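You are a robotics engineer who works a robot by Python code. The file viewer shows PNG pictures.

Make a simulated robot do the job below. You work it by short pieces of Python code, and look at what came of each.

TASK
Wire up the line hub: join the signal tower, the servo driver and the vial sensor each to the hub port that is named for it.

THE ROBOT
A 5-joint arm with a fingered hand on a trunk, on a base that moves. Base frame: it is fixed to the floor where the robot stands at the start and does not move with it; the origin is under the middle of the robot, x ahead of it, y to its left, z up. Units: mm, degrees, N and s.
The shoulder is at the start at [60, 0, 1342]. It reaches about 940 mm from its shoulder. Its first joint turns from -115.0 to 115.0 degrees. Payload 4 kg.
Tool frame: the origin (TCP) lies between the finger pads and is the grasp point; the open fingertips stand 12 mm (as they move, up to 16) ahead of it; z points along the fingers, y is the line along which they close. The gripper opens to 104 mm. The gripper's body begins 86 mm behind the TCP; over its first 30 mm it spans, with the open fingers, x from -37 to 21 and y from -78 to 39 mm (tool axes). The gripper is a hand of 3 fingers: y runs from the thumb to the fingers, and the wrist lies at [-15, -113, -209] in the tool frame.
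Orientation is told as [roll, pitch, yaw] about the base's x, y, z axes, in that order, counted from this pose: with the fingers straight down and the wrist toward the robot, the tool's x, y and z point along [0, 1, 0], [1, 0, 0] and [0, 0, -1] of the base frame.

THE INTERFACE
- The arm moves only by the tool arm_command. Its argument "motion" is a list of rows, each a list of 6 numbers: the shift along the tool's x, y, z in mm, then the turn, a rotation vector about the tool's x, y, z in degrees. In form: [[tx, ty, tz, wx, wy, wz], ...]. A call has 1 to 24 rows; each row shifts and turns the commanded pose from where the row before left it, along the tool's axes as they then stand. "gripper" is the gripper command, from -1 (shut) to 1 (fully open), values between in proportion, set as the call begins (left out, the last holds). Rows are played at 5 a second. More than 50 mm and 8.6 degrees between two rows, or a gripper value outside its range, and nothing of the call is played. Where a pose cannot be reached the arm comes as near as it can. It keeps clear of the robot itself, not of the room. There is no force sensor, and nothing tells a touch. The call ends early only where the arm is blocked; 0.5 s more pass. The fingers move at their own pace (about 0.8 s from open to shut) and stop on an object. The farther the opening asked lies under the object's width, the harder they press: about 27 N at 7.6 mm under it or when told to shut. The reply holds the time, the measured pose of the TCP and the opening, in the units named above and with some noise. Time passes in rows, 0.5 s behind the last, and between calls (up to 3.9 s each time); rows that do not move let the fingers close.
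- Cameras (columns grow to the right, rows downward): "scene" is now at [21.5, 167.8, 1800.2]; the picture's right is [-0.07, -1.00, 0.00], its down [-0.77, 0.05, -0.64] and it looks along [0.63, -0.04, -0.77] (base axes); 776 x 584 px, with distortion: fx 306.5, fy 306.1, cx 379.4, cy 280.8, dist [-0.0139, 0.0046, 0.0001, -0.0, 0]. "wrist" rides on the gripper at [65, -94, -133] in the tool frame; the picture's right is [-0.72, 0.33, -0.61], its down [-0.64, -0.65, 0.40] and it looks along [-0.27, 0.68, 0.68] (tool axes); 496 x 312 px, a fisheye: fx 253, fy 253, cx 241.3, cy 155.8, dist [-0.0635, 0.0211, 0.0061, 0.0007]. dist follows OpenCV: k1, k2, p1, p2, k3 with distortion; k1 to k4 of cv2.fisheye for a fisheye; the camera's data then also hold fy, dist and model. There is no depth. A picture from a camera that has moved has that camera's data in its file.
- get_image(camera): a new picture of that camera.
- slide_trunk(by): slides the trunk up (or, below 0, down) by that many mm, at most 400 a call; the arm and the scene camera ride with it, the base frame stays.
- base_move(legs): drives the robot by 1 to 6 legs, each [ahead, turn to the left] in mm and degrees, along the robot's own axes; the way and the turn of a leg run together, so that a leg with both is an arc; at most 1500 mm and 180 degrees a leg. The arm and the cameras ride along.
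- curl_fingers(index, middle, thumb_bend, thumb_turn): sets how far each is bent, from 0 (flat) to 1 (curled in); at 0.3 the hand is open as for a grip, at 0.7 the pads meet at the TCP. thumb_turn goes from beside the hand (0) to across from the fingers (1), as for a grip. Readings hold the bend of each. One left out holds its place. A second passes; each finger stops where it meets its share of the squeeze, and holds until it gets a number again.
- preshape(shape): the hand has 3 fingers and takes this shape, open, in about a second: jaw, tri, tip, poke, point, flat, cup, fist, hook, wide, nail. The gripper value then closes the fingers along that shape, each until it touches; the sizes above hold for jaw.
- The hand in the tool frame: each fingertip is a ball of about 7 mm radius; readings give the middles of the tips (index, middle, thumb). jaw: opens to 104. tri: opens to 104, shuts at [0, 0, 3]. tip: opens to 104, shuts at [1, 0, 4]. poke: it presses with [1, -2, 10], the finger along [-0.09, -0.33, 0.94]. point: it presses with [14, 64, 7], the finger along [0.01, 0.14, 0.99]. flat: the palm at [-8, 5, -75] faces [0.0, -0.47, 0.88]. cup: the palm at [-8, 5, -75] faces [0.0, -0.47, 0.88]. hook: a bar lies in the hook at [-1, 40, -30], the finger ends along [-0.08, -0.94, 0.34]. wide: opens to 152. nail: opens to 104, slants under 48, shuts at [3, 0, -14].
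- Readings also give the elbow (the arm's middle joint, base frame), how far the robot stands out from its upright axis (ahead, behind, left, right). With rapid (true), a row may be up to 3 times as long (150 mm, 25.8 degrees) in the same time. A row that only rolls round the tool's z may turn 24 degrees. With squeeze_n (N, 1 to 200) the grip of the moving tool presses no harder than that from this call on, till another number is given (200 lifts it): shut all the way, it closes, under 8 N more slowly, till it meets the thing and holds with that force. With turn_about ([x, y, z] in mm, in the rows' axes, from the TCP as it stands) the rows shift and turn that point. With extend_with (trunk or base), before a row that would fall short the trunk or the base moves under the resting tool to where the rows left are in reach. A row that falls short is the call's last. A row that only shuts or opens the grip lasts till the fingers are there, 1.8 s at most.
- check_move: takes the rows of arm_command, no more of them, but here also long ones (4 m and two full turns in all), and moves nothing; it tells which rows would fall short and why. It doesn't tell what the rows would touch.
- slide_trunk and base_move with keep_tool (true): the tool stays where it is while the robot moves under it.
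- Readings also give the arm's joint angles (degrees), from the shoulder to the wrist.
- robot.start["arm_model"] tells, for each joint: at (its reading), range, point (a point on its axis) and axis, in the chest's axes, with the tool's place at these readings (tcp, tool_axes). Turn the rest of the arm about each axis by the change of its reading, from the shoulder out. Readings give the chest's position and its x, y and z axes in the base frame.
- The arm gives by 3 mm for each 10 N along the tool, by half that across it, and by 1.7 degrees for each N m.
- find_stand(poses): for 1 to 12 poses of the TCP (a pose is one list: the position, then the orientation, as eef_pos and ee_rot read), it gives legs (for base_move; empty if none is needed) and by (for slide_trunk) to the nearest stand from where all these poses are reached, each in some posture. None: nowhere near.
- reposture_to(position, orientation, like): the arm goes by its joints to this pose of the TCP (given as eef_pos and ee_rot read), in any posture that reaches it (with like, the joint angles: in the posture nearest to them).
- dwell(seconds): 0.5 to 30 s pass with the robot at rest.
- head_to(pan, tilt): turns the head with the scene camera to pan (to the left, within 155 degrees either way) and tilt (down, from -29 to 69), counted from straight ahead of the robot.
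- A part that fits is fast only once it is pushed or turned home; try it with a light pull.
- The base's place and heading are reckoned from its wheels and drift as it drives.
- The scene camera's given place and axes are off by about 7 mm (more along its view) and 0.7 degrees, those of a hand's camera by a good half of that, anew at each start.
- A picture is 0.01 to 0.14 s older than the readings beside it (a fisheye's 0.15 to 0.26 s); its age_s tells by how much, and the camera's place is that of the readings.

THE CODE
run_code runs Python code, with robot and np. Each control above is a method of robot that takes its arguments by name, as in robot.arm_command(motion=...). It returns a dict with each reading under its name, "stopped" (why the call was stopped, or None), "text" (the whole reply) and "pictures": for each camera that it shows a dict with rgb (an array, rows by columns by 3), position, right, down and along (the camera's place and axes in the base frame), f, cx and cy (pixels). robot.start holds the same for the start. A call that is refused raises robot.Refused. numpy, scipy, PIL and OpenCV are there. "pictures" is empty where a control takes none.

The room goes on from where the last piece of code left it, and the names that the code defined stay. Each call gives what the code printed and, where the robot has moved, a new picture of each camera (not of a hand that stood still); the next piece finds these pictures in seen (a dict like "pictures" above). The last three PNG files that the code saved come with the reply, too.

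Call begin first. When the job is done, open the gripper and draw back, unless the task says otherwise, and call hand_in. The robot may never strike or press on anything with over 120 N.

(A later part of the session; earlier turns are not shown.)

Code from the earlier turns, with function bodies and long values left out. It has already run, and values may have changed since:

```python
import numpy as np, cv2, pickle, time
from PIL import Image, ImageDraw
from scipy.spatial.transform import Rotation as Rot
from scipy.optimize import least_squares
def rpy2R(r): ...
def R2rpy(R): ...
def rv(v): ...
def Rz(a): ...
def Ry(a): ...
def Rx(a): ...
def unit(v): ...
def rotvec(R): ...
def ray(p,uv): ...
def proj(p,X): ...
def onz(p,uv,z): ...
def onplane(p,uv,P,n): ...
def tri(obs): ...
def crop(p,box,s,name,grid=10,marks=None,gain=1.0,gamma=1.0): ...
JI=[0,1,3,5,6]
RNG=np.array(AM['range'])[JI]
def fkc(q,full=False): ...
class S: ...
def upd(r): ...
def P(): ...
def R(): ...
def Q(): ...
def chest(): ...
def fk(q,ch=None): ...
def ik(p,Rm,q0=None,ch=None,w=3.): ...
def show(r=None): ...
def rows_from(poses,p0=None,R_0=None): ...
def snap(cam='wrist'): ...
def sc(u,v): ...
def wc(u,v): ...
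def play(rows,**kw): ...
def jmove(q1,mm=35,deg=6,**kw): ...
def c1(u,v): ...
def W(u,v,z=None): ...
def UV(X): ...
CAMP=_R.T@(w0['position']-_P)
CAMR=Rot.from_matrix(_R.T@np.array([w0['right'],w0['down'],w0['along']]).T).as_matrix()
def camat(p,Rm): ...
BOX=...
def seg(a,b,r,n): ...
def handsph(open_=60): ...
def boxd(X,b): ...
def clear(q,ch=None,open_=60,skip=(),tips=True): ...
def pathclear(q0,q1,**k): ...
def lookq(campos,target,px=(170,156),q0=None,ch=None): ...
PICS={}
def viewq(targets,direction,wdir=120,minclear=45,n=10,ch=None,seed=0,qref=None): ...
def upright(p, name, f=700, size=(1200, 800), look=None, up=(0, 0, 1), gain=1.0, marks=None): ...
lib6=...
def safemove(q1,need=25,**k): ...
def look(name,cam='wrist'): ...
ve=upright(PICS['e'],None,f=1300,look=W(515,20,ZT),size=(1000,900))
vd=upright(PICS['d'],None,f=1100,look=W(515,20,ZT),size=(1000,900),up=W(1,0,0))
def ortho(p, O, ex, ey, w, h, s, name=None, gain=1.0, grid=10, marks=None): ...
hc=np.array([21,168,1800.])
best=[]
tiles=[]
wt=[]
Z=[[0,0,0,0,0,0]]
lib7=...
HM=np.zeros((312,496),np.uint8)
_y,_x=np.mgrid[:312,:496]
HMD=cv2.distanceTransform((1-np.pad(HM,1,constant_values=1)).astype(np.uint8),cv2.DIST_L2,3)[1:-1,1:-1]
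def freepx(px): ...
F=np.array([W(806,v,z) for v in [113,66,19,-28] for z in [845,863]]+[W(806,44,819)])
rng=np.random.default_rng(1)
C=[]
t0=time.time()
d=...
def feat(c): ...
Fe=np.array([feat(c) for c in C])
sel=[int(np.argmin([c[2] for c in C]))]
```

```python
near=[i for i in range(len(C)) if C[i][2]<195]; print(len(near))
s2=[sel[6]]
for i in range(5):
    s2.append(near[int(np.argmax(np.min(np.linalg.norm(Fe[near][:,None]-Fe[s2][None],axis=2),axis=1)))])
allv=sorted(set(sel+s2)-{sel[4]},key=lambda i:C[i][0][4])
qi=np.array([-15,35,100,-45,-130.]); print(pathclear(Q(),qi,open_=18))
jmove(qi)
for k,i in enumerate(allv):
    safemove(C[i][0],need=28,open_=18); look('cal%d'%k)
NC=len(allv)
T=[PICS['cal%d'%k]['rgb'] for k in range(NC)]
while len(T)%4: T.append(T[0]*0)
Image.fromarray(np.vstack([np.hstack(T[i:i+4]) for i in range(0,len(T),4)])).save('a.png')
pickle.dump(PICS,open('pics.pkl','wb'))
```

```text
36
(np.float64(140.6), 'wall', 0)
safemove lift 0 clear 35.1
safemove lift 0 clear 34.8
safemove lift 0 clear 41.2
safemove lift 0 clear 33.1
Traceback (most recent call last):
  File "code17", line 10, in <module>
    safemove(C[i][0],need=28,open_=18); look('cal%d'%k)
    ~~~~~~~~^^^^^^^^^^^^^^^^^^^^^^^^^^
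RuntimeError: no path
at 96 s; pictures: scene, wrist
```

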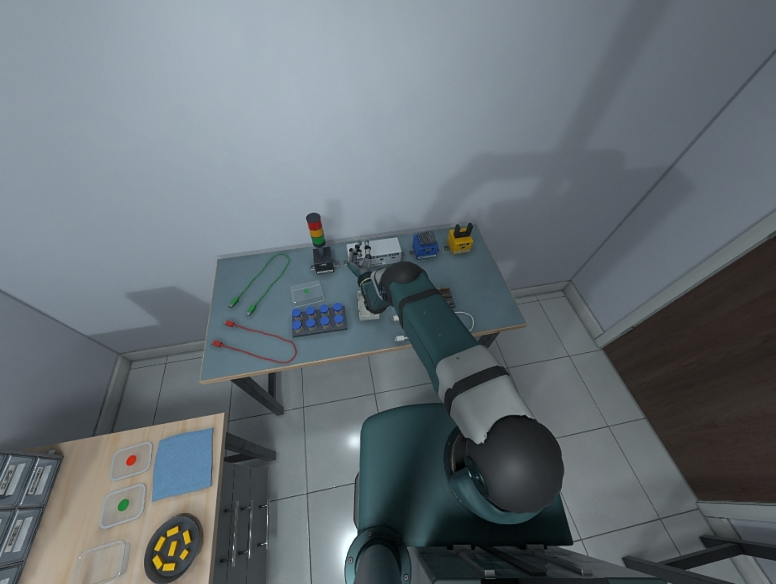

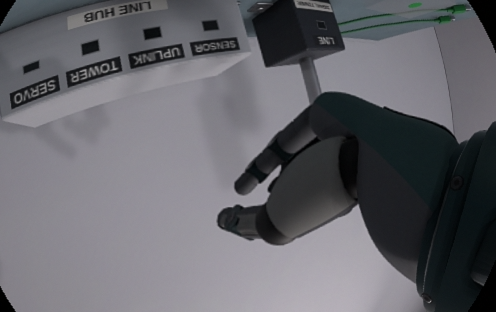

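```python
lib6=lib6.replace("[0,-.5,.5]","[0,-.5,.5,1.,1.4]"); open('lib6.py','w').write(lib6); exec(lib6)
for k,i in enumerate(allv):
    if k<4: continue
    try: safemove(C[i][0],need=28,open_=18)
    except RuntimeError as e:
        print(k,e)
        if 'stopped' in str(e): break
        continue
    look('cal%d'%k)
CAL=[k for k in PICS if isinstance(k,str) and k.startswith('cal')]
T=[PICS[k]['rgb'] for k in CAL]
while len(T)%4: T.append(T[0]*0)
Image.fromarray(np.vstack([np.hstack(T[i:i+4]) for i in range(0,len(T),4)])).save('a.png')
pickle.dump(PICS,open('pics.pkl','wb'))
```

```text
safemove lift 10 clear 39.1
safemove lift 15 clear 39.2
safemove lift 0 clear 32.0
safemove lift 0 clear 32.4
safemove lift 0 clear 30.0
safemove lift 5 clear 32.9
safemove lift 5 clear 30.5
safemove lift 5 clear 29.7
safemove lift 5 clear 53.1
safemove lift 0 clear 38.5
safemove lift 0 clear 42.0
safemove lift 5 clear 35.2
safemove lift 0 clear 30.0
safemove lift 5 clear 31.7
at 145 s; pictures: scene, wrist, a.png
```

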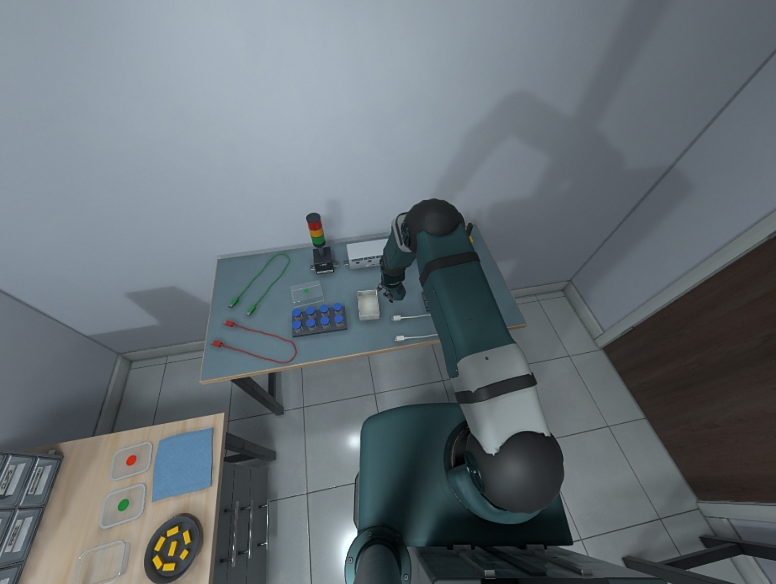

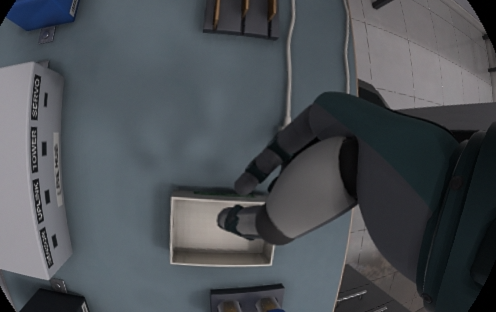

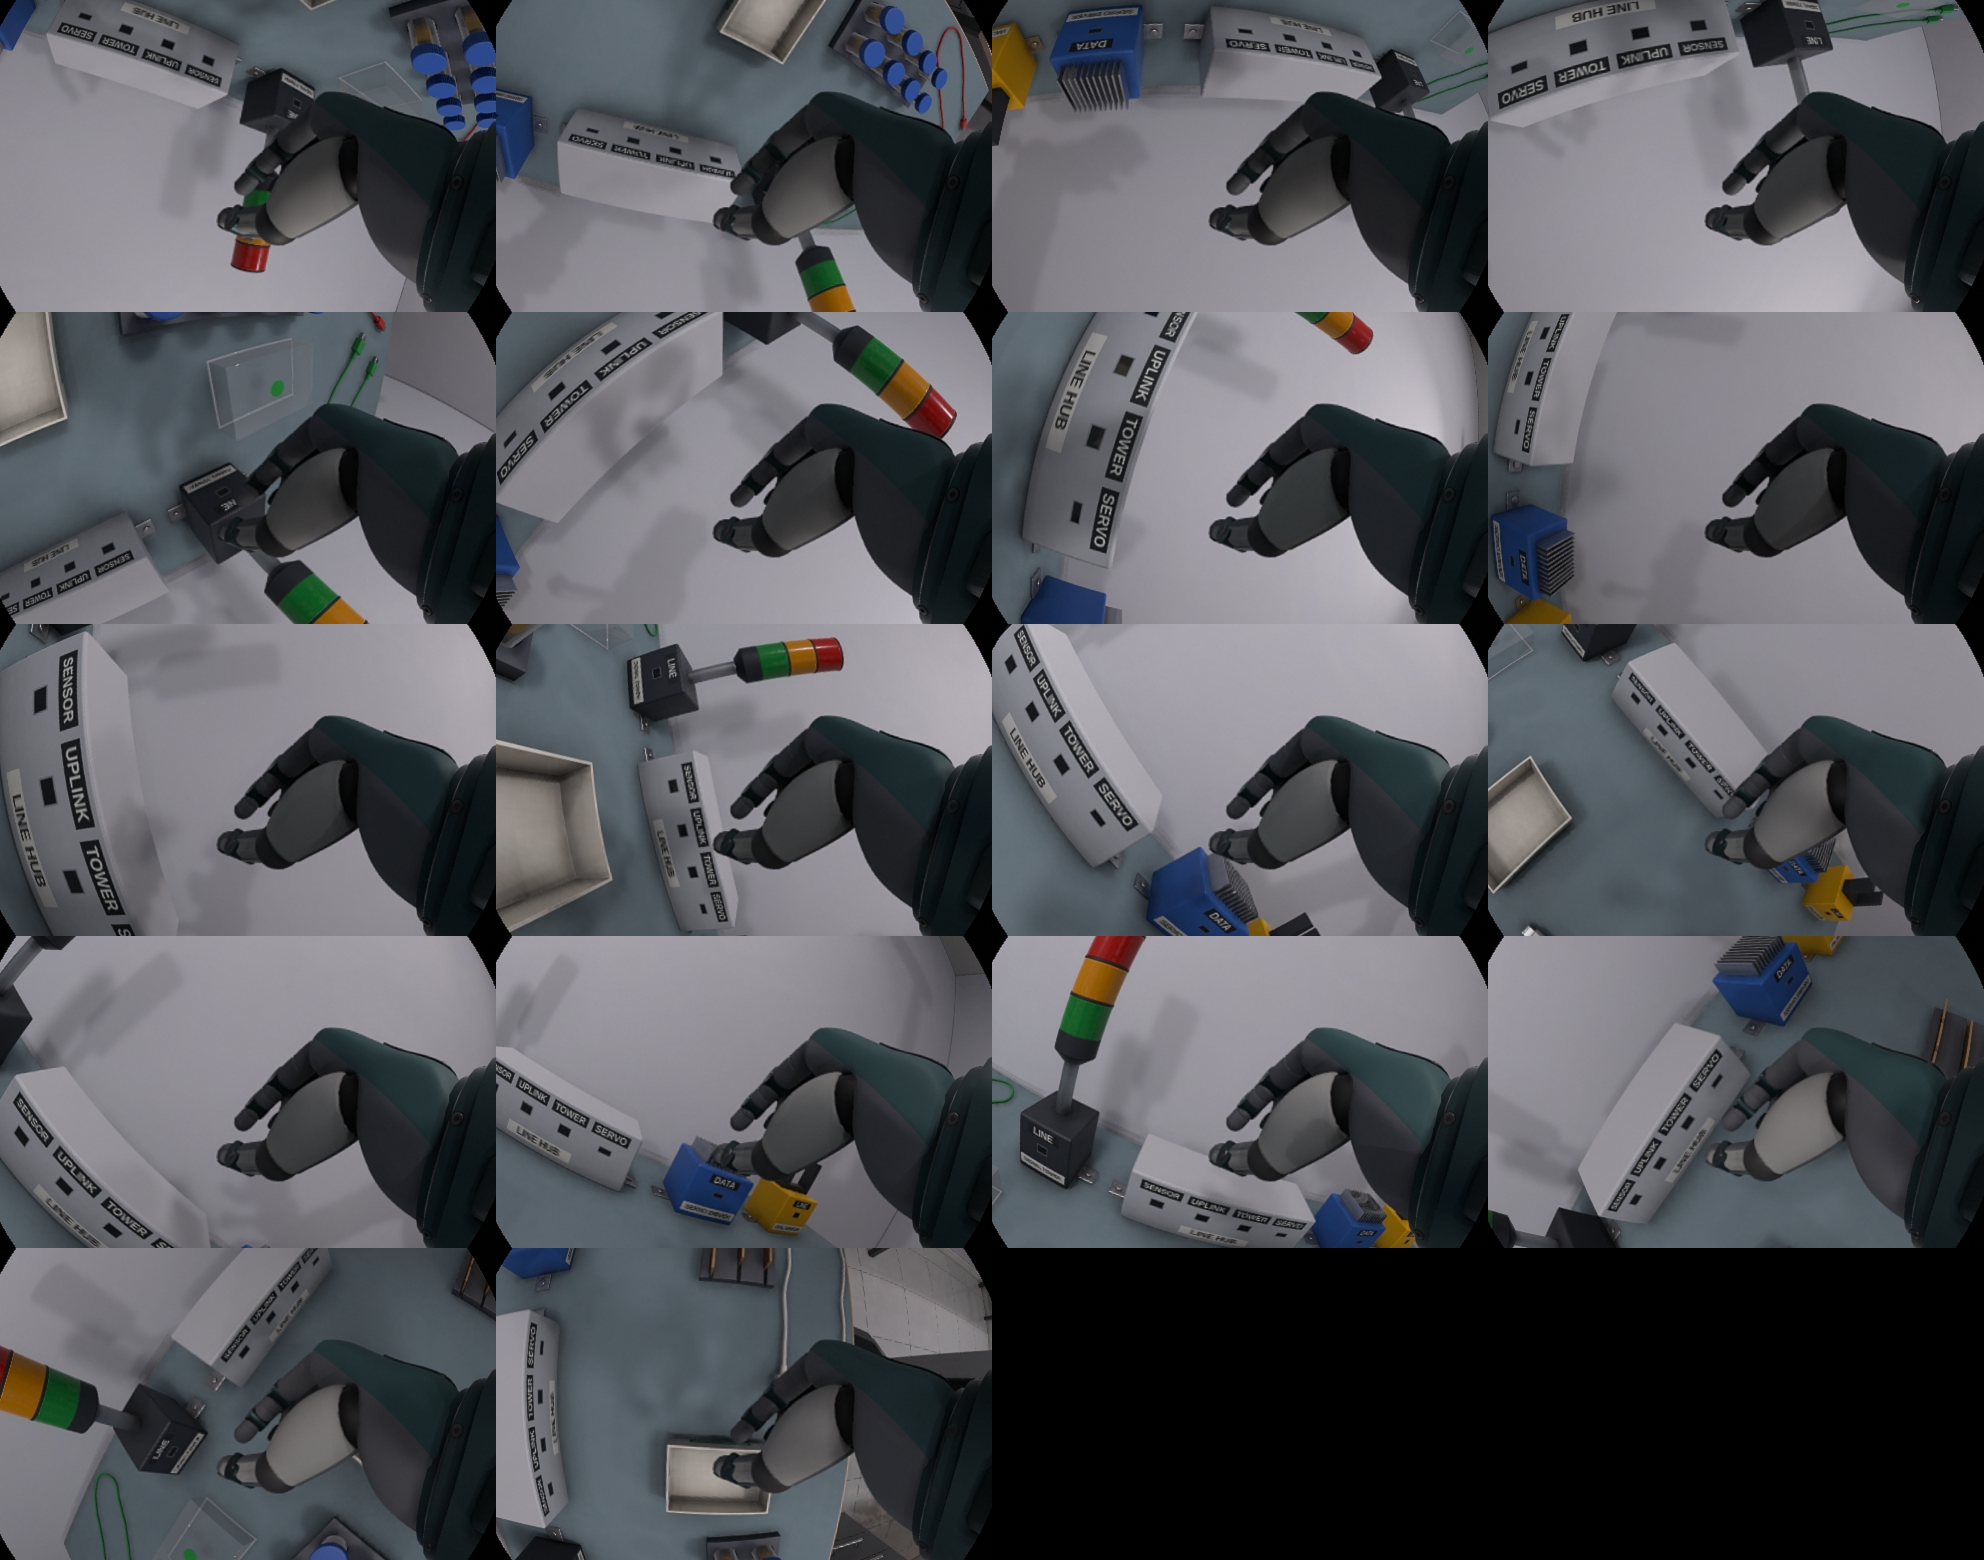

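```python
BOX['lid']=(640,745,250,375,48)
for k in CAL[:6]:
    p=PICS[k]; Rm=rpy2R(p['r']['ee_rot']); pp=np.array(p['r']['eef_pos'])
    print(Rm.T@(p['position']-pp), rotvec(CAMR.T@Rm.T@np.array([p['right'],p['down'],p['along']]).T))
lib8 = r'''
def gray(p): return p['rgb'].astype(np.float32).mean(2)
def orthog(p,O,ex,ey,w,h,s,img=None):
    x,y=np.meshgrid((np.arange(int(w*s))+.5)/s-w/2,h/2-(np.arange(int(h*s))+.5)/s)
    m=proj(p,(O+x[...,None]*ex+y[...,None]*ey).reshape(-1,3)); fr=freepx(m).reshape(x.shape)>1.5
    m=m.reshape(*x.shape,2).astype(np.float32)
    return cv2.remap(gray(p) if img is None else img,m[...,0],m[...,1],cv2.INTER_CUBIC),fr
def campose(p): return p['position'],Rot.from_matrix(np.array([p['right'],p['down'],p['along']]).T).as_matrix()
def corr(p,h):
    # h: mount correction in the camera's own axes (mm, degrees)
    c,A=campose(p); d=dict(p); B=A@rv(h[3:6]); d.update(position=c+A@h[:3],right=B[:,0],down=B[:,1],along=B[:,2]); return d
def subpk(M):
    i,j=np.unravel_index(M.argmax(),M.shape)
    if i in (0,M.shape[0]-1) or j in (0,M.shape[1]-1): return None
    a=M[i-1:i+2,j-1:j+2]; g=np.array([a[1,2]-a[1,0],a[2,1]-a[0,1]])/2
    H=np.array([[a[1,2]+a[1,0]-2*a[1,1],(a[2,2]+a[0,0]-a[0,2]-a[2,0])/4],[0,a[2,1]+a[0,1]-2*a[1,1]]]);H[1,0]=H[0,1]
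    o=-np.linalg.solve(H,g); return j+o[0],i+o[1],M[i,j]
def findrect(p,Cn,ex,ey,w,h,search=4,s=4,m=3.,dark=True):
    # centre of a plain rectangle w x h near Cn on its plane
    g,fr=orthog(p,Cn,ex,ey,w+2*m+2*search,h+2*m+2*search,s)
    nx,ny=int((w+2*m)*s),int((h+2*m)*s)
    x=(np.arange(nx)+.5-nx/2)/s;y=(np.arange(ny)+.5-ny/2)/s
    T=np.outer(np.clip((h/2-abs(y))*s+.5,0,1),np.clip((w/2-abs(x))*s+.5,0,1)).astype(np.float32)
    T=cv2.GaussianBlur(-T if dark else T,(0,0),s*.5)
    k=subpk(cv2.matchTemplate(g,T,cv2.TM_CCOEFF_NORMED))
    if k is None: return None
    j,i=int(round(k[0])),int(round(k[1]))
    if not fr[i:i+ny,j:j+nx].all(): return None
    dx=(k[0]+nx/2)/s-(w+2*m+2*search)/2; dy=(h+2*m+2*search)/2-(k[1]+ny/2)/s
    X=Cn+dx*ex+dy*ey
    return proj(p,X)[0],k[2],(dx,dy)
'''
open('lib8.py','w').write(lib8); exec(lib8)
EX=W(0,-1,0); EY=np.array([0,0,1.])
FE={'hSENSOR':[W(805,113,845),13,9],'hUPLINK':[W(805,66,845),13,9],'hTOWER':[W(805,19,845),13,9],'hSERVO':[W(805,-28,845),13.3,6]}
OBS=[]
for k in CAL+['a','c']:
    row=[]
    for n,(X,w,h) in FE.items():
        r=findrect(PICS[k],X,EX,EY,w,h,search=11)
        if r and r[1]>.85: OBS.append((k,n,r[0])); row.append((n,np.round(r[2],1).tolist(),round(float(r[1]),2)))
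    print(k,row)
```

```text
[  65.37  -94.03 -133.65] [-0.01  0.01 -0.08]
[  64.34  -94.41 -131.74] [-0.19 -0.07 -0.16]
[  63.4   -94.7  -132.42] [-0.16  0.01 -0.03]
[  64.3   -93.81 -132.82] [-0.05 -0.1  -0.04]
[  64.58  -94.07 -131.67] [ 0.01  0.18 -0.11]
[  65.14  -94.78 -133.69] [-0.01  0.1  -0.06]
cal0 [('hSENSOR', [2.1, -7.9], 0.98), ('hUPLINK', [2.5, -7.6], 0.99), ('hTOWER', [2.9, -7.4], 0.99), ('hSERVO', [3.3, -7.3], 0.99)]
cal1 [('hSENSOR', [0.8, -5.8], 0.96), ('hUPLINK', [1.4, -5.5], 0.97), ('hTOWER', [2.0, -5.5], 0.98), ('hSERVO', [2.5, -5.2], 0.97)]
cal2 [('hSENSOR', [1.7, -6.3], 0.97), ('hUPLINK', [2.2, -6.0], 0.98), ('hTOWER', [2.6, -5.8], 0.98), ('hSERVO', [3.0, -5.4], 0.98)]
cal3 [('hSENSOR', [1.9, -5.6], 0.99), ('hUPLINK', [1.7, -5.3], 0.99), ('hTOWER', [1.1, -5.1], 0.99), ('hSERVO', [0.6, -4.7], 0.99)]
cal4 [('hSENSOR', [-2.7, -2.7], 0.99), ('hUPLINK', [-2.6, -2.6], 0.99), ('hTOWER', [-2.6, -2.5], 0.99)]
cal5 [('hUPLINK', [0.7, -1.8], 0.99), ('hTOWER', [0.4, -1.7], 0.99), ('hSERVO', [0.2, -1.6], 0.99)]
cal6 [('hUPLINK', [1.4, -3.2], 0.99), ('hTOWER', [0.9, -3.1], 0.99), ('hSERVO', [0.4, -2.9], 0.99)]
cal7 [('hUPLINK', [3.1, 2.3], 0.99), ('hTOWER', [2.9, 2.3], 0.99), ('hSERVO', [2.7, 2.5], 0.98)]
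cal8 [('hSENSOR', [2.2, 2.3], 0.99), ('hUPLINK', [0.9, 2.4], 0.99), ('hTOWER', [-0.3, 2.4], 0.99)]
cal9 [('hSENSOR', [0.6, -1.3], 0.99), ('hUPLINK', [0.7, -1.1], 0.99), ('hTOWER', [0.9, -1.0], 0.99), ('hSERVO', [1.2, -0.9], 0.98)]
cal10 [('hUPLINK', [5.3, 3.2], 0.99), ('hTOWER', [4.5, 3.2], 0.99), ('hSERVO', [3.8, 3.2], 0.99)]
cal11 [('hSENSOR', [6.3, 9.3], 0.97), ('hUPLINK', [4.6, 9.6], 0.97), ('hTOWER', [2.8, 9.6], 0.97)]
cal12 [('hSENSOR', [5.0, 4.7], 0.99), ('hUPLINK', [4.1, 4.7], 0.99), ('hTOWER', [3.4, 4.6], 0.99)]
cal13 [('hUPLINK', [6.7, 2.0], 0.99), ('hTOWER', [6.7, 2.1], 0.99), ('hSERVO', [6.9, 2.1], 0.99)]
cal14 [('hSENSOR', [4.5, 5.4], 0.99), ('hUPLINK', [4.2, 5.3], 0.99), ('hTOWER', [4.0, 5.1], 0.98), ('hSERVO', [3.9, 5.0], 0.97)]
cal15 [('hSERVO', [10.7, -0.6], 0.98)]
cal16 [('hSENSOR', [7.2, 0.1], 0.97), ('hUPLINK', [6.6, 0.2], 0.97), ('hTOWER', [6.2, 0.4], 0.97), ('hSERVO', [5.8, 0.6], 0.96)]
cal17 [('hSENSOR', [6.7, -3.5], 0.98), ('hUPLINK', [7.3, -3.4], 0.98), ('hTOWER', [7.8, -3.5], 0.98), ('hSERVO', [8.5, -3.4], 0.97)]
a [('hSENSOR', [-0.2, -0.6], 0.99), ('hUPLINK', [-0.5, -0.4], 1.0), ('hTOWER', [-0.8, -0.4], 0.99), ('hSERVO', [-1.1, -0.2], 0.99)]
c [('hSENSOR', [1.3, 1.8], 0.99)]
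at 145 s; pictures: none, as the robot has not moved
```

```python
CAMP=np.array([65,-94,-133.])
def src(p,mode):
    if mode=='pic': return p
    r=p['r']
    if mode=='eef': return camat(np.array(r['eef_pos']),rpy2R(r['ee_rot']))
    if mode=='fk':
        ch=(np.array(r['chest position']),Rot.from_matrix(np.array(r['chest axes']).T).as_matrix())
        return camat(*fk(np.array(r['joint angles'])[JI],ch))
names=list(FE)
O2=[o for o in OBS if o[0] in CAL]
for mode in ['pic','eef','fk']:
    SR={k:src(PICS[k],mode) for k in CAL}
    def f(x):
        cs={k:corr(SR[k],x[:6]) for k in CAL}
        return np.concatenate([proj(cs[k],x[6:].reshape(-1,3)[names.index(n)])[0]-uv for k,n,uv in O2])
    s=least_squares(f,np.r_[np.zeros(6),np.ravel([FE[n][0] for n in names])])
    print(mode,s.x[:6],'rms',np.sqrt((s.fun**2).mean())); print(UV(s.x[6:].reshape(-1,3)))
    e=s.fun.reshape(-1,2)
    print([ (k,e[[o[0]==k for o in O2]].mean(0).round(1).tolist()) for k in CAL])
    if mode=='pic': H=s.x[:6]; XP=s.x[6:].reshape(-1,3); print('sd',np.sqrt(np.diag(np.linalg.inv(s.jac.T@s.jac)))[:6]*np.sqrt((s.fun**2).mean())*2)
```

```text
pic [-2.02  3.8  -0.07  0.02 -0.32  0.16] rms 0.571729785554117
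[[809.89 110.07 839.81]
 [809.52  62.05 840.04]
 [809.27  14.12 840.13]
 [809.04 -33.82 840.25]]
[('cal0', [-0.1, 0.4]), ('cal1', [-0.2, -0.3]), ('cal2', [-0.8, -0.1]), ('cal3', [-0.1, -0.8]), ('cal4', [-0.7, 0.1]), ('cal5', [0.8, 0.7]), ('cal6', [0.7, 0.0]), ('cal7', [0.7, -0.5]), ('cal8', [-0.2, 0.6]), ('cal9', [1.7, -0.6]), ('cal10', [-0.4, 0.5]), ('cal11', [-0.1, 0.0]), ('cal12', [-0.9, -0.5]), ('cal13', [-0.3, 0.8]), ('cal14', [-0.4, 0.2]), ('cal15', [-0.0, 1.1]), ('cal16', [-0.0, -0.1]), ('cal17', [0.2, -0.3])]
sd [0.59 0.54 0.42 0.13 0.14 0.09]
eef [-1.42  3.17 -0.73 -0.28 -0.48  0.04] rms 0.6664533514066835
[[808.7  109.02 840.3 ]
 [808.13  61.14 840.71]
 [807.58  13.33 840.92]
 [807.74 -34.37 840.62]]
[('cal0', [-0.4, -1.0]), ('cal1', [-0.7, 0.2]), ('cal2', [0.1, 1.1]), ('cal3', [-0.3, 0.1]), ('cal4', [-0.2, -0.4]), ('cal5', [-0.6, 0.5]), ('cal6', [1.2, -1.0]), ('cal7', [0.1, 0.2]), ('cal8', [-0.3, -1.4]), ('cal9', [0.2, 0.3]), ('cal10', [-0.0, 1.3]), ('cal11', [0.0, -1.4]), ('cal12', [0.0, 1.1]), ('cal13', [0.7, 0.3]), ('cal14', [-0.3, -0.2]), ('cal15', [-0.2, 0.8]), ('cal16', [0.3, -0.2]), ('cal17', [0.5, 0.5])]
fk [-3.03  3.54 -1.02 -0.21 -0.05  0.03] rms 0.6634191774348144
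[[809.11 109.24 839.75]
 [809.04  61.03 840.07]
 [808.69  12.98 840.2 ]
 [808.43 -35.07 840.34]]
[('cal0', [0.4, 0.8]), ('cal1', [0.4, -0.4]), ('cal2', [-0.0, -0.3]), ('cal3', [1.1, 0.9]), ('cal4', [-0.2, -0.2]), ('cal5', [-0.7, -1.0]), ('cal6', [-0.8, -1.2]), ('cal7', [-0.1, -0.4]), ('cal8', [-0.6, 0.4]), ('cal9', [0.2, 0.2]), ('cal10', [0.1, 1.1]), ('cal11', [0.2, 1.0]), ('cal12', [1.0, -0.2]), ('cal13', [1.1, -0.2]), ('cal14', [-0.1, -0.5]), ('cal15', [-0.4, 0.5]), ('cal16', [-0.5, -0.2]), ('cal17', [-1.4, -0.4])]
at 145 s; pictures: none, as the robot has not moved
```

```python
def avgcam(cs,w=None):
    w=np.ones(len(cs)) if w is None else np.array(w,float); w=w/w.sum()
    A=Rot.from_matrix([campose(c)[1] for c in cs]).mean(w).as_matrix(); d=dict(cs[0])
    d.update(position=sum(a*c['position'] for a,c in zip(w,cs)),right=A[:,0],down=A[:,1],along=A[:,2]); return d
FE.update(tower=[W(810,245,840),13,9],servo=[W(808,-178,840),13.3,6],sensor=[W(808,-328,840),13,9])
for i,n in enumerate(['hSENSOR','hUPLINK','hTOWER','hSERVO']): FE[n][0]=XP[i]
OBS=[]
for k in CAL+['b','c']:
    row=[]
    for n,(X,w,h) in FE.items():
        r=findrect(corr(PICS[k],H),X,EX,EY,w,h,search=3 if n[0]=='h' else 7)
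        if r and r[1]>.7: OBS.append((k,n,r[0])); row.append((n,np.round(r[2],1).tolist(),round(float(r[1]),2)))
    print(k,[a for a in row if a[0][0]!='h'])
names=list(FE); O2=[o for o in OBS if o[0] in CAL and o[1]!='sensor']; names=names[:-1]
for w in [(1,0,0),(1,1,0),(1,0,1),(0,1,1),(1,1,1)]:
    SR={k:avgcam([src(PICS[k],m) for m in ['pic','eef','fk']],w) for k in CAL}
    def f(x):
        cs={k:corr(SR[k],x[:6]) for k in CAL}
        return np.concatenate([proj(cs[k],x[6:].reshape(-1,3)[names.index(n)])[0]-uv for k,n,uv in O2])
    s=least_squares(f,np.r_[H,np.ravel([FE[n][0] for n in names])],loss='soft_l1')
    print(w,s.x[:6],'rms',np.sqrt((s.fun**2).mean()))
print(UV(s.x[6:].reshape(-1,3)))
```

```text
cal0 []
cal1 []
cal2 [('servo', [-2.8, 1.4], 0.94)]
cal3 []
cal4 []
cal5 []
cal6 []
cal7 [('servo', [-0.4, 0.5], 0.93)]
cal8 []
cal9 []
cal10 []
cal11 [('sensor', [-5.6, 2.1], 0.92)]
cal12 []
cal13 [('servo', [-2.3, 1.5], 0.94), ('sensor', [-3.4, 1.7], 0.96)]
cal14 [('servo', [-2.8, 1.5], 0.93)]
cal15 [('servo', [-1.9, 2.1], 0.92)]
cal16 []
cal17 []
b [('servo', [-1.4, 1.7], 0.93), ('sensor', [-2.8, 1.5], 0.99)]
c []
(1, 0, 0) [-2.09  3.93 -0.01  0.04 -0.32  0.18] rms 0.5717591021775777
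(1, 1, 0) [-1.88  3.53 -0.43 -0.13 -0.36  0.12] rms 0.4416097363986694
(1, 0, 1) [-2.55  3.73 -0.48 -0.08 -0.19  0.1 ] rms 0.40808105813069523
(0, 1, 1) [-2.23  3.48 -0.87 -0.23 -0.28  0.05] rms 0.4199287493947187
(1, 1, 1) [-2.21  3.57 -0.59 -0.15 -0.28  0.09] rms 0.3326298675993835
[[  809.27   109.42   839.94]
 [  808.96    61.37   840.22]
 [  808.58    13.43   840.37]
 [  808.39   -34.42   840.4 ]
 [-1182.16   215.12 -1326.29]
 [  807.34  -176.48   841.24]]
at 145 s; pictures: none, as the robot has not moved
```

```python
HE=s.x[:6].copy()
for i,n in enumerate(names):
    if n!='tower': FE[n][0]=s.x[6:].reshape(-1,3)[i]
lib9 = r'''
CAMP=np.array([65,-94,-133.])
def src(p,mode):
    if mode=='pic': return p
    r=p['r']
    if mode=='eef': return camat(np.array(r['eef_pos']),rpy2R(r['ee_rot']))
    ch=(np.array(r['chest position']),Rot.from_matrix(np.array(r['chest axes']).T).as_matrix())
    return camat(*fk(np.array(r['joint angles'])[JI],ch))
def avgcam(cs,w=None):
    w=np.ones(len(cs)) if w is None else np.array(w,float); w=w/w.sum()
    A=Rot.from_matrix([campose(c)[1] for c in cs]).mean(w).as_matrix(); d=dict(cs[0])
    d.update(position=sum(a*c['position'] for a,c in zip(w,cs)),right=A[:,0],down=A[:,1],along=A[:,2]); return d
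def cal(p):
    a=avgcam([src(p,m) for m in ['pic','eef','fk']]); c,A=campose(a); Rm=A@CAMR.T
    d=corr(a,HE); d['tp']=c-Rm@CAMP; d['tR']=Rm; return d
def toolcam(p=None):
    d=corr(camat(np.zeros(3),np.eye(3)),HE)
    if p is not None: d['rgb']=p['rgb']
    return d
def ccam(p,Rm): return corr(camat(p,Rm),HE)
'''
open('lib9.py','w').write(lib9); exec(lib9)
w=PICS[('tip',-0.7,'w')]
th=np.linspace(0,6.28,16)
tc=toolcam(w); M=[]
for t in np.array(w['r']['fingertips'])[[0,2]]:
    d=unit(t-tc['position']); a=unit(np.cross(d,[1,0,0])); b=np.cross(d,a)
    M+=list(proj(tc,t+7*(np.outer(np.cos(th),a)+np.outer(np.sin(th),b))))
crop(w,(200,150,290,250),8,'a.png',marks=M,gain=1.5)
# old views e,d: keep the clicked pixels, use the corrected cameras
for a,b in [((437,613),(497,645)),((657,628),(686,657)),((652,757),(680,778)),((425,738),(491,764)),((497,90),(536,104)),((487,177),(531,205)),((487,222),(535,229)),((360,733),(443,741)),((366,634),(445,657))]:
    pa=proj(PICS['e'],ve['position']+100*ray(ve,a))[0]; pb=proj(PICS['d'],vd['position']+100*ray(vd,b))[0]
    X,e=tri([(cal(PICS['e']),pa),(cal(PICS['d']),pb)]); print(UV(X),e)
ims=[np.array(ortho(cal(PICS[k]),W(808.8,37.5,840.2),EX,EY,230,100,6,gain=1.6)) for k in ['cal9','cal13']]
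Image.fromarray(np.vstack(ims)).save('b.png')
```

```text
[486.07  22.88 811.84] [array([-0. ,  0.2]), array([-0.1,  0.1])]
[484.49  -2.96 811.88] [array([-0. ,  0.4]), array([-0.4,  0.2])]
[468.85  -1.58 814.1 ] [array([-0. ,  0.6]), array([-0.5,  0.2])]
[470.41  23.41 815.1 ] [array([-0. ,  0.4]), array([-0.3,  0.2])]
[565.48  16.8  812.76] [array([-0. ,  0.3]), array([-0.3,  0.2])]
[549.95  17.84 812.36] [array([-0.1,  0.5]), array([-0.5,  0.3])]
[549.95  18.1  802.15] [array([-0. ,  0.3]), array([-0.3,  0.2])]
[472.63  31.26 808.36] [array([-0.1,  0.5]), array([-0.4,  0.3])]
[484.37  31.09 808.82] [array([-0.1,  0.7]), array([-0.6,  0.4])]
at 145 s; pictures: a.png, b.png
```

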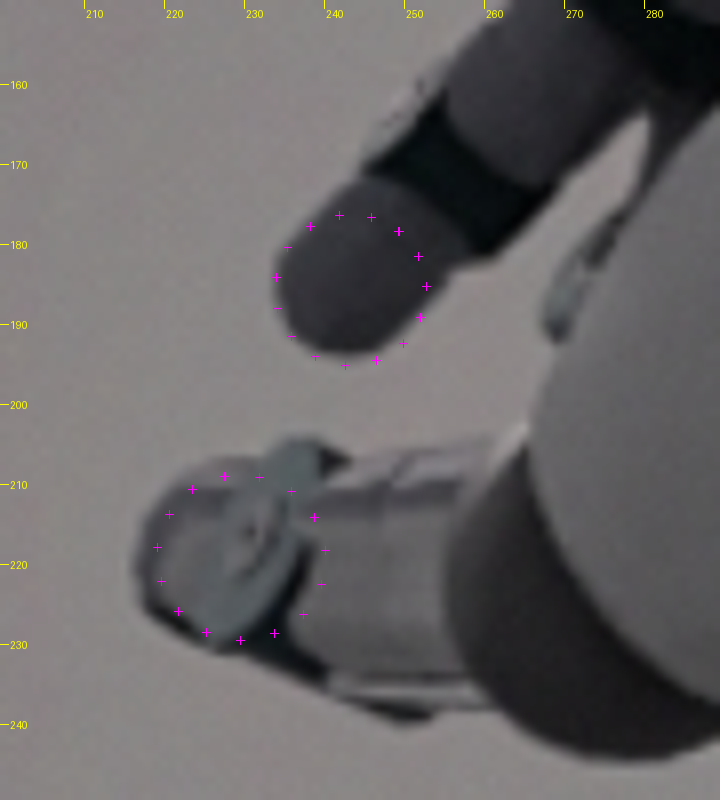

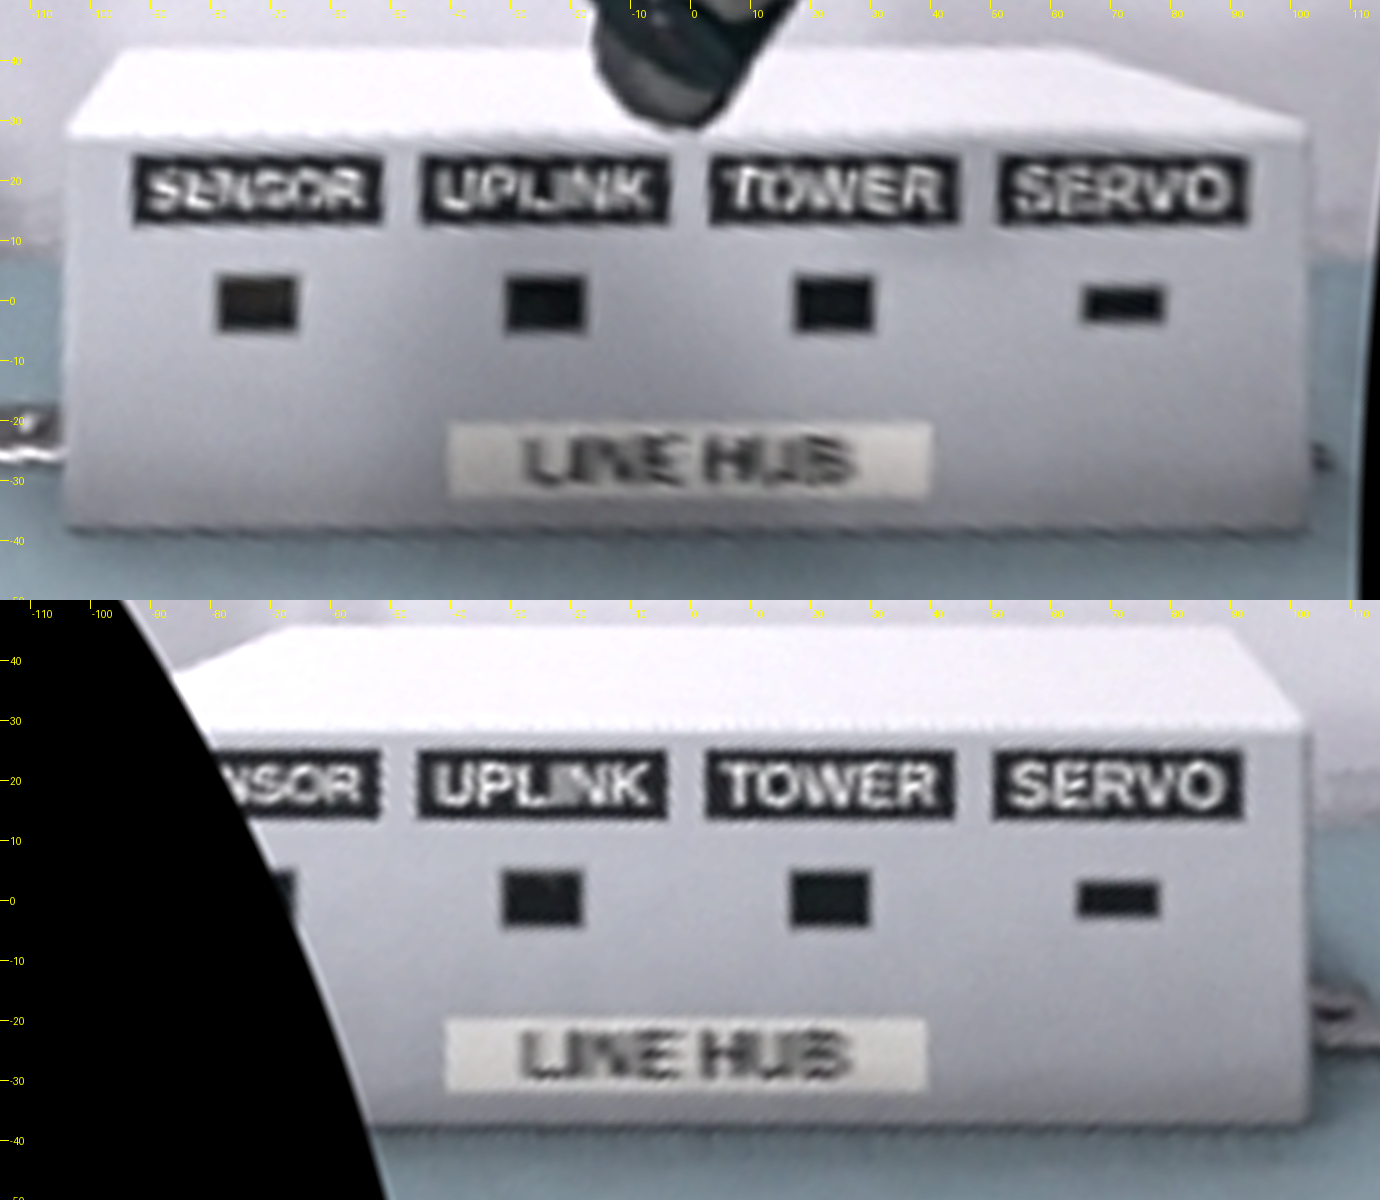

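```python
ZT=802.2
def viewq2(targets,direction,wdir=120,minclear=35,n=8,seed=0,margin=14,open_=20):
    rng=np.random.default_rng(seed); T=np.array(targets); best=[]
    c,Cm=chest(); d0=Cm.T@(T.mean(0)-c)-[60,0,0]; az=-np.degrees(np.arctan2(d0[1],d0[0]))
    def f(q):
        cm=ccam(*fk(q)); px=proj(cm,T); d=T.mean(0)-cm['position']; L=np.linalg.norm(d)
        pen=np.r_[np.maximum(px[:,0]-205,0),np.maximum(50-px[:,0],0),np.maximum(px[:,1]-270,0),np.maximum(35-px[:,1],0)]
        return np.r_[pen*3,L*.3,wdir*(d/L-unit(direction)),5*max(minclear-clear(q,open_=open_)[0],0),.02*(q-Q())]
    for i in range(n):
        q0=np.clip(np.array([az+rng.uniform(-15,15),rng.uniform(50,95),rng.uniform(30,110),rng.uniform(-60,10),rng.uniform(-120,120)]) if i else Q(),RNG[:,0]+3,RNG[:,1]-3)
        s=least_squares(f,q0,bounds=(RNG[:,0]+2,RNG[:,1]-2),diff_step=3e-3,max_nfev=40); best.append((s.cost,s.x))
    best.sort(key=lambda a:a[0]); q=best[0][1]; cm=ccam(*fk(q))
    print('view q',q,'cam',UV(cm['position']),'dist',round(np.linalg.norm(T.mean(0)-cm['position'])),'px',proj(cm,T).round().tolist(),clear(q,open_=open_))
    return q
qr=viewq2([W(645,606,ZT),W(572,642,ZT)],W(.2,.6,-1))
qg=viewq2([W(737,596,ZT),W(690,532,ZT)],W(.5,.4,-1))
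safemove(qg,need=30,open_=20); look('g1')
safemove(qr,need=30,open_=20); look('r1')
ortho(cal(PICS['g1']),W(700,570,ZT+8),EX,W(1,0,0),180,160,6,'a.png',gain=1.4)
ortho(cal(PICS['r1']),W(605,620,ZT+12),EX,W(1,0,0),180,160,6,'b.png',gain=1.4);
```

```text
view q [-49.94 103.39  28.19 -15.95  26.01] cam [528.36 486.22 991.55] dist 248 px [[129.0, 234.0], [50.0, 238.0]] (np.float64(72.4), 'table', 8)
view q [-46.06 101.45  25.04 -22.23  -6.52] cam [578.61 451.78 997.09] dist 262 px [[67.0, 210.0], [50.0, 266.0]] (np.float64(105.4), 'vials', 11)
safemove lift 15 clear 34.0
safemove lift 0 clear 72.3
at 159 s; pictures: scene, wrist, a.png, b.png
```

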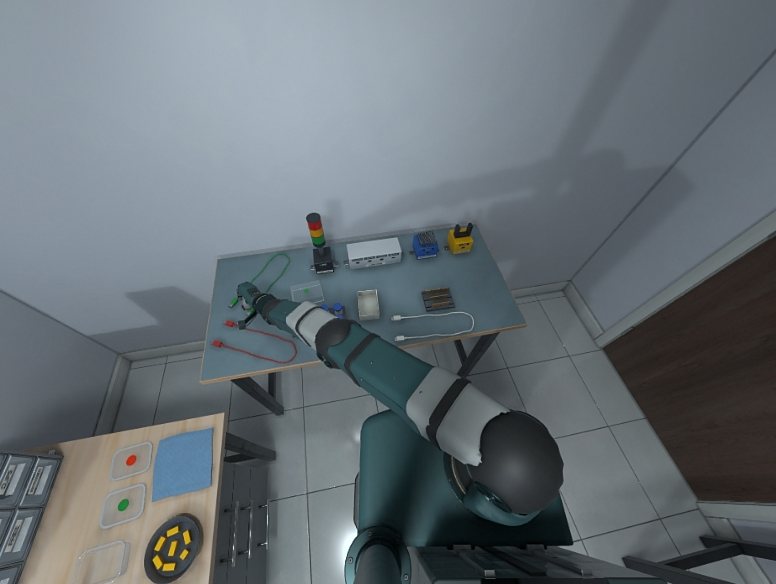

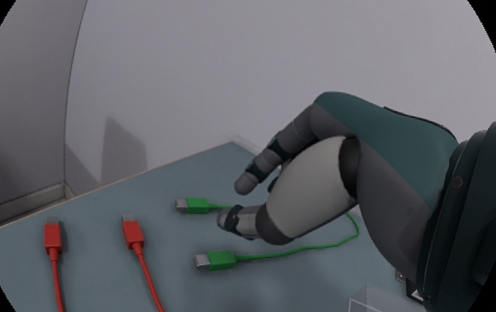

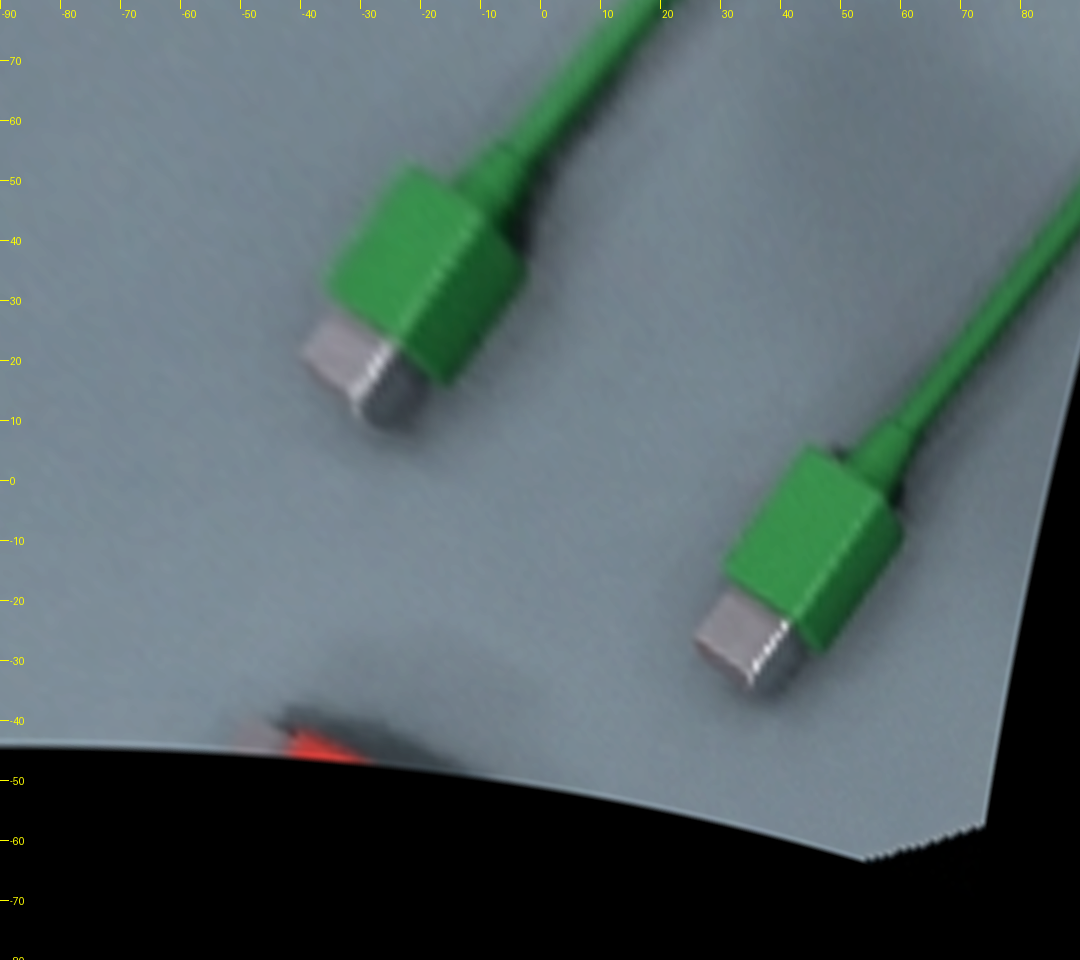

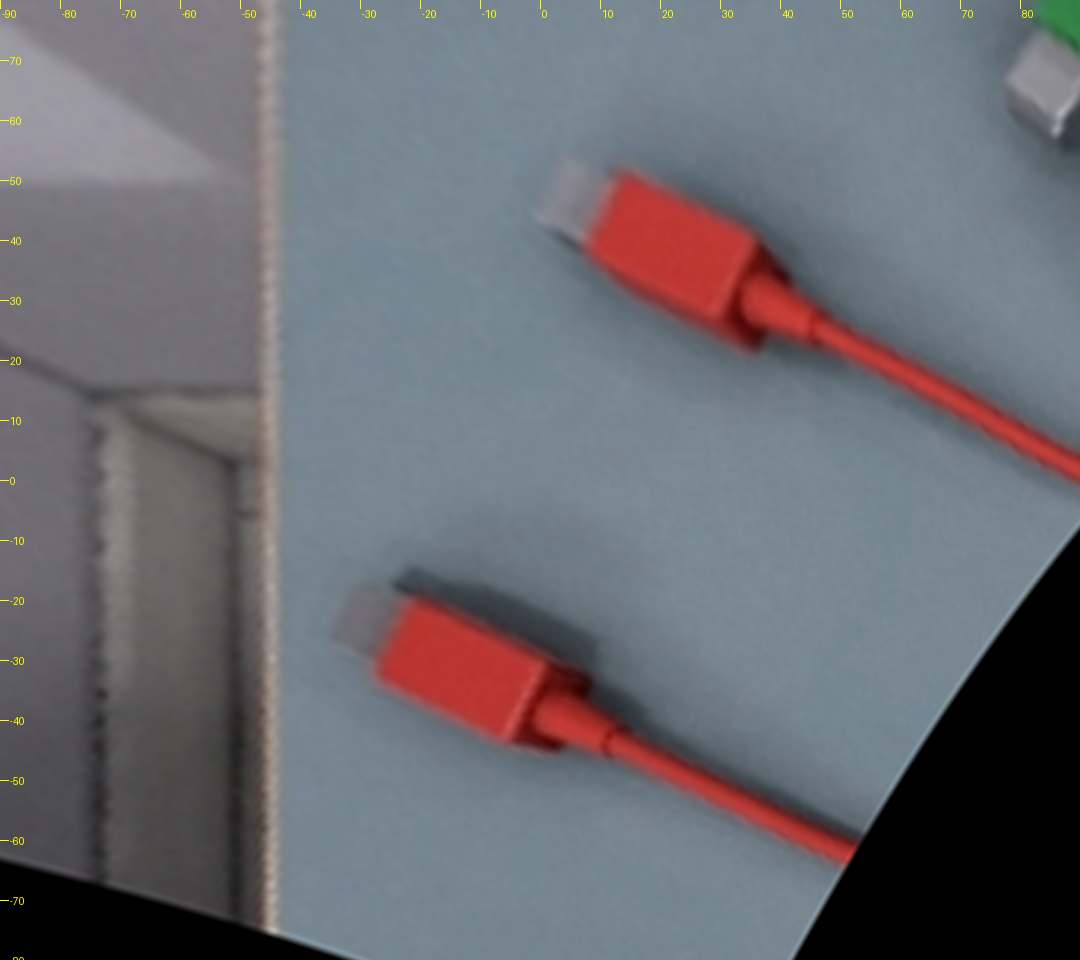

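```python
lib10 = r'''
RJ=dict(L=26.,W=16.,H=11.5,l=9.,w=11.8,h=8.); USB=dict(L=24.,W=16.,H=11.,l=12.,w=12.,h=4.5)
def graspR(kind,th):
    s,c=np.sin(np.radians(th)),np.cos(np.radians(th)); y=np.array([0,1. if kind=='L' else -1.,0]); z=np.array([s,0,-c])
    return np.array([np.cross(y,z),y,z]).T
def boxedges(lo,hi):
    E=[]
    for a in range(3):
        b,c=[i for i in range(3) if i!=a]
        for sb in (0,1):
            for sc in (0,1):
                p=np.zeros(3);p[b]=(lo,hi)[sb][b];p[c]=(lo,hi)[sc][c]; p0=p.copy();p0[a]=lo[a];p1=p.copy();p1[a]=hi[a]
                E.append((p0,p1,np.eye(3)[b]*(2*sb-1),np.eye(3)[c]*(2*sc-1)))
    return E
def plugboxes(m): return [(np.array([-m['L'],-m['W'],-m['H']])/2,np.array([m['L'],m['W'],m['H']])/2),(np.array([m['L']/2,-m['w']/2,-m['h']/2]),np.array([m['L']/2+m['l'],m['w']/2,m['h']/2]))]
def plugwire(m,X,A,eye):
    e=A.T@(eye-X); out=[]
    for lo,hi in plugboxes(m):
        for a,b,n1,n2 in boxedges(lo,hi):
            if n1@(e-a)>0 or n2@(e-a)>0: out.append((X+A@a,X+A@b))
    for x,r in [(-m['L']/2,4.2),(-m['L']/2-12,3.)]:
        t=np.linspace(0,2*np.pi,13); c=[X+A@[x,r*np.cos(a),r*np.sin(a)] for a in t]; out+=list(zip(c[:-1],c[1:]))
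    return out
def rectwire(Cn,ex,ey,w,h):
    c=[Cn+a*ex*w/2+b*ey*h/2 for a,b in [(-1,-1),(1,-1),(1,1),(-1,1),(-1,-1)]]; return list(zip(c[:-1],c[1:]))
def overlay(p,wires,centre,half=40,s=8,gain=1.3,name=None,cols=[(255,255,0),(0,255,255),(255,0,255)],gamma=1.):
    u,v=np.round(proj(p,centre)[0]).astype(int); box=(u-half,v-half,u+half,v+half)
    im=crop(p,box,s,None,grid=10,gain=gain,gamma=gamma); d=ImageDraw.Draw(im)
    for w,col in zip(wires,cols*3):
        for a,b in w:
            q=(proj(p,[a,b])-box[:2]+.5)*s; d.line(list(q.ravel()),fill=col)
    if name: im.save(name)
    return im
def tile(ims,name,n=3):
    A=[np.array(i) for i in ims]; h=max(a.shape[0] for a in A); w=max(a.shape[1] for a in A)
    A=[np.pad(a,((0,h-a.shape[0]),(0,w-a.shape[1]),(0,0))) for a in A]; n=min(n,len(A))
    while len(A)%n: A.append(A[0]*0)
    Image.fromarray(np.vstack([np.hstack(A[i:i+n]) for i in range(0,len(A),n)])).save(name)
G=np.array([-0.3,-0.3,3.5])
'''
open('lib10.py','w').write(lib10); exec(lib10)
tc=toolcam(PICS[('tip',-0.7,'w')]); ims=[]
for kind,th,back in [('L',45,0),('L',45,7),('L',55,7),('L',35,7),('R',45,3),('R',0,0)]:
    A=graspR(kind,th).T; X=G-A@[-back,0,1.5]
    ims.append(overlay(tc,[plugwire(RJ,X,A,tc['position'])],G,half=50,s=5))
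tile(ims,'a.png')
```

```text
at 159 s; pictures: a.png
```

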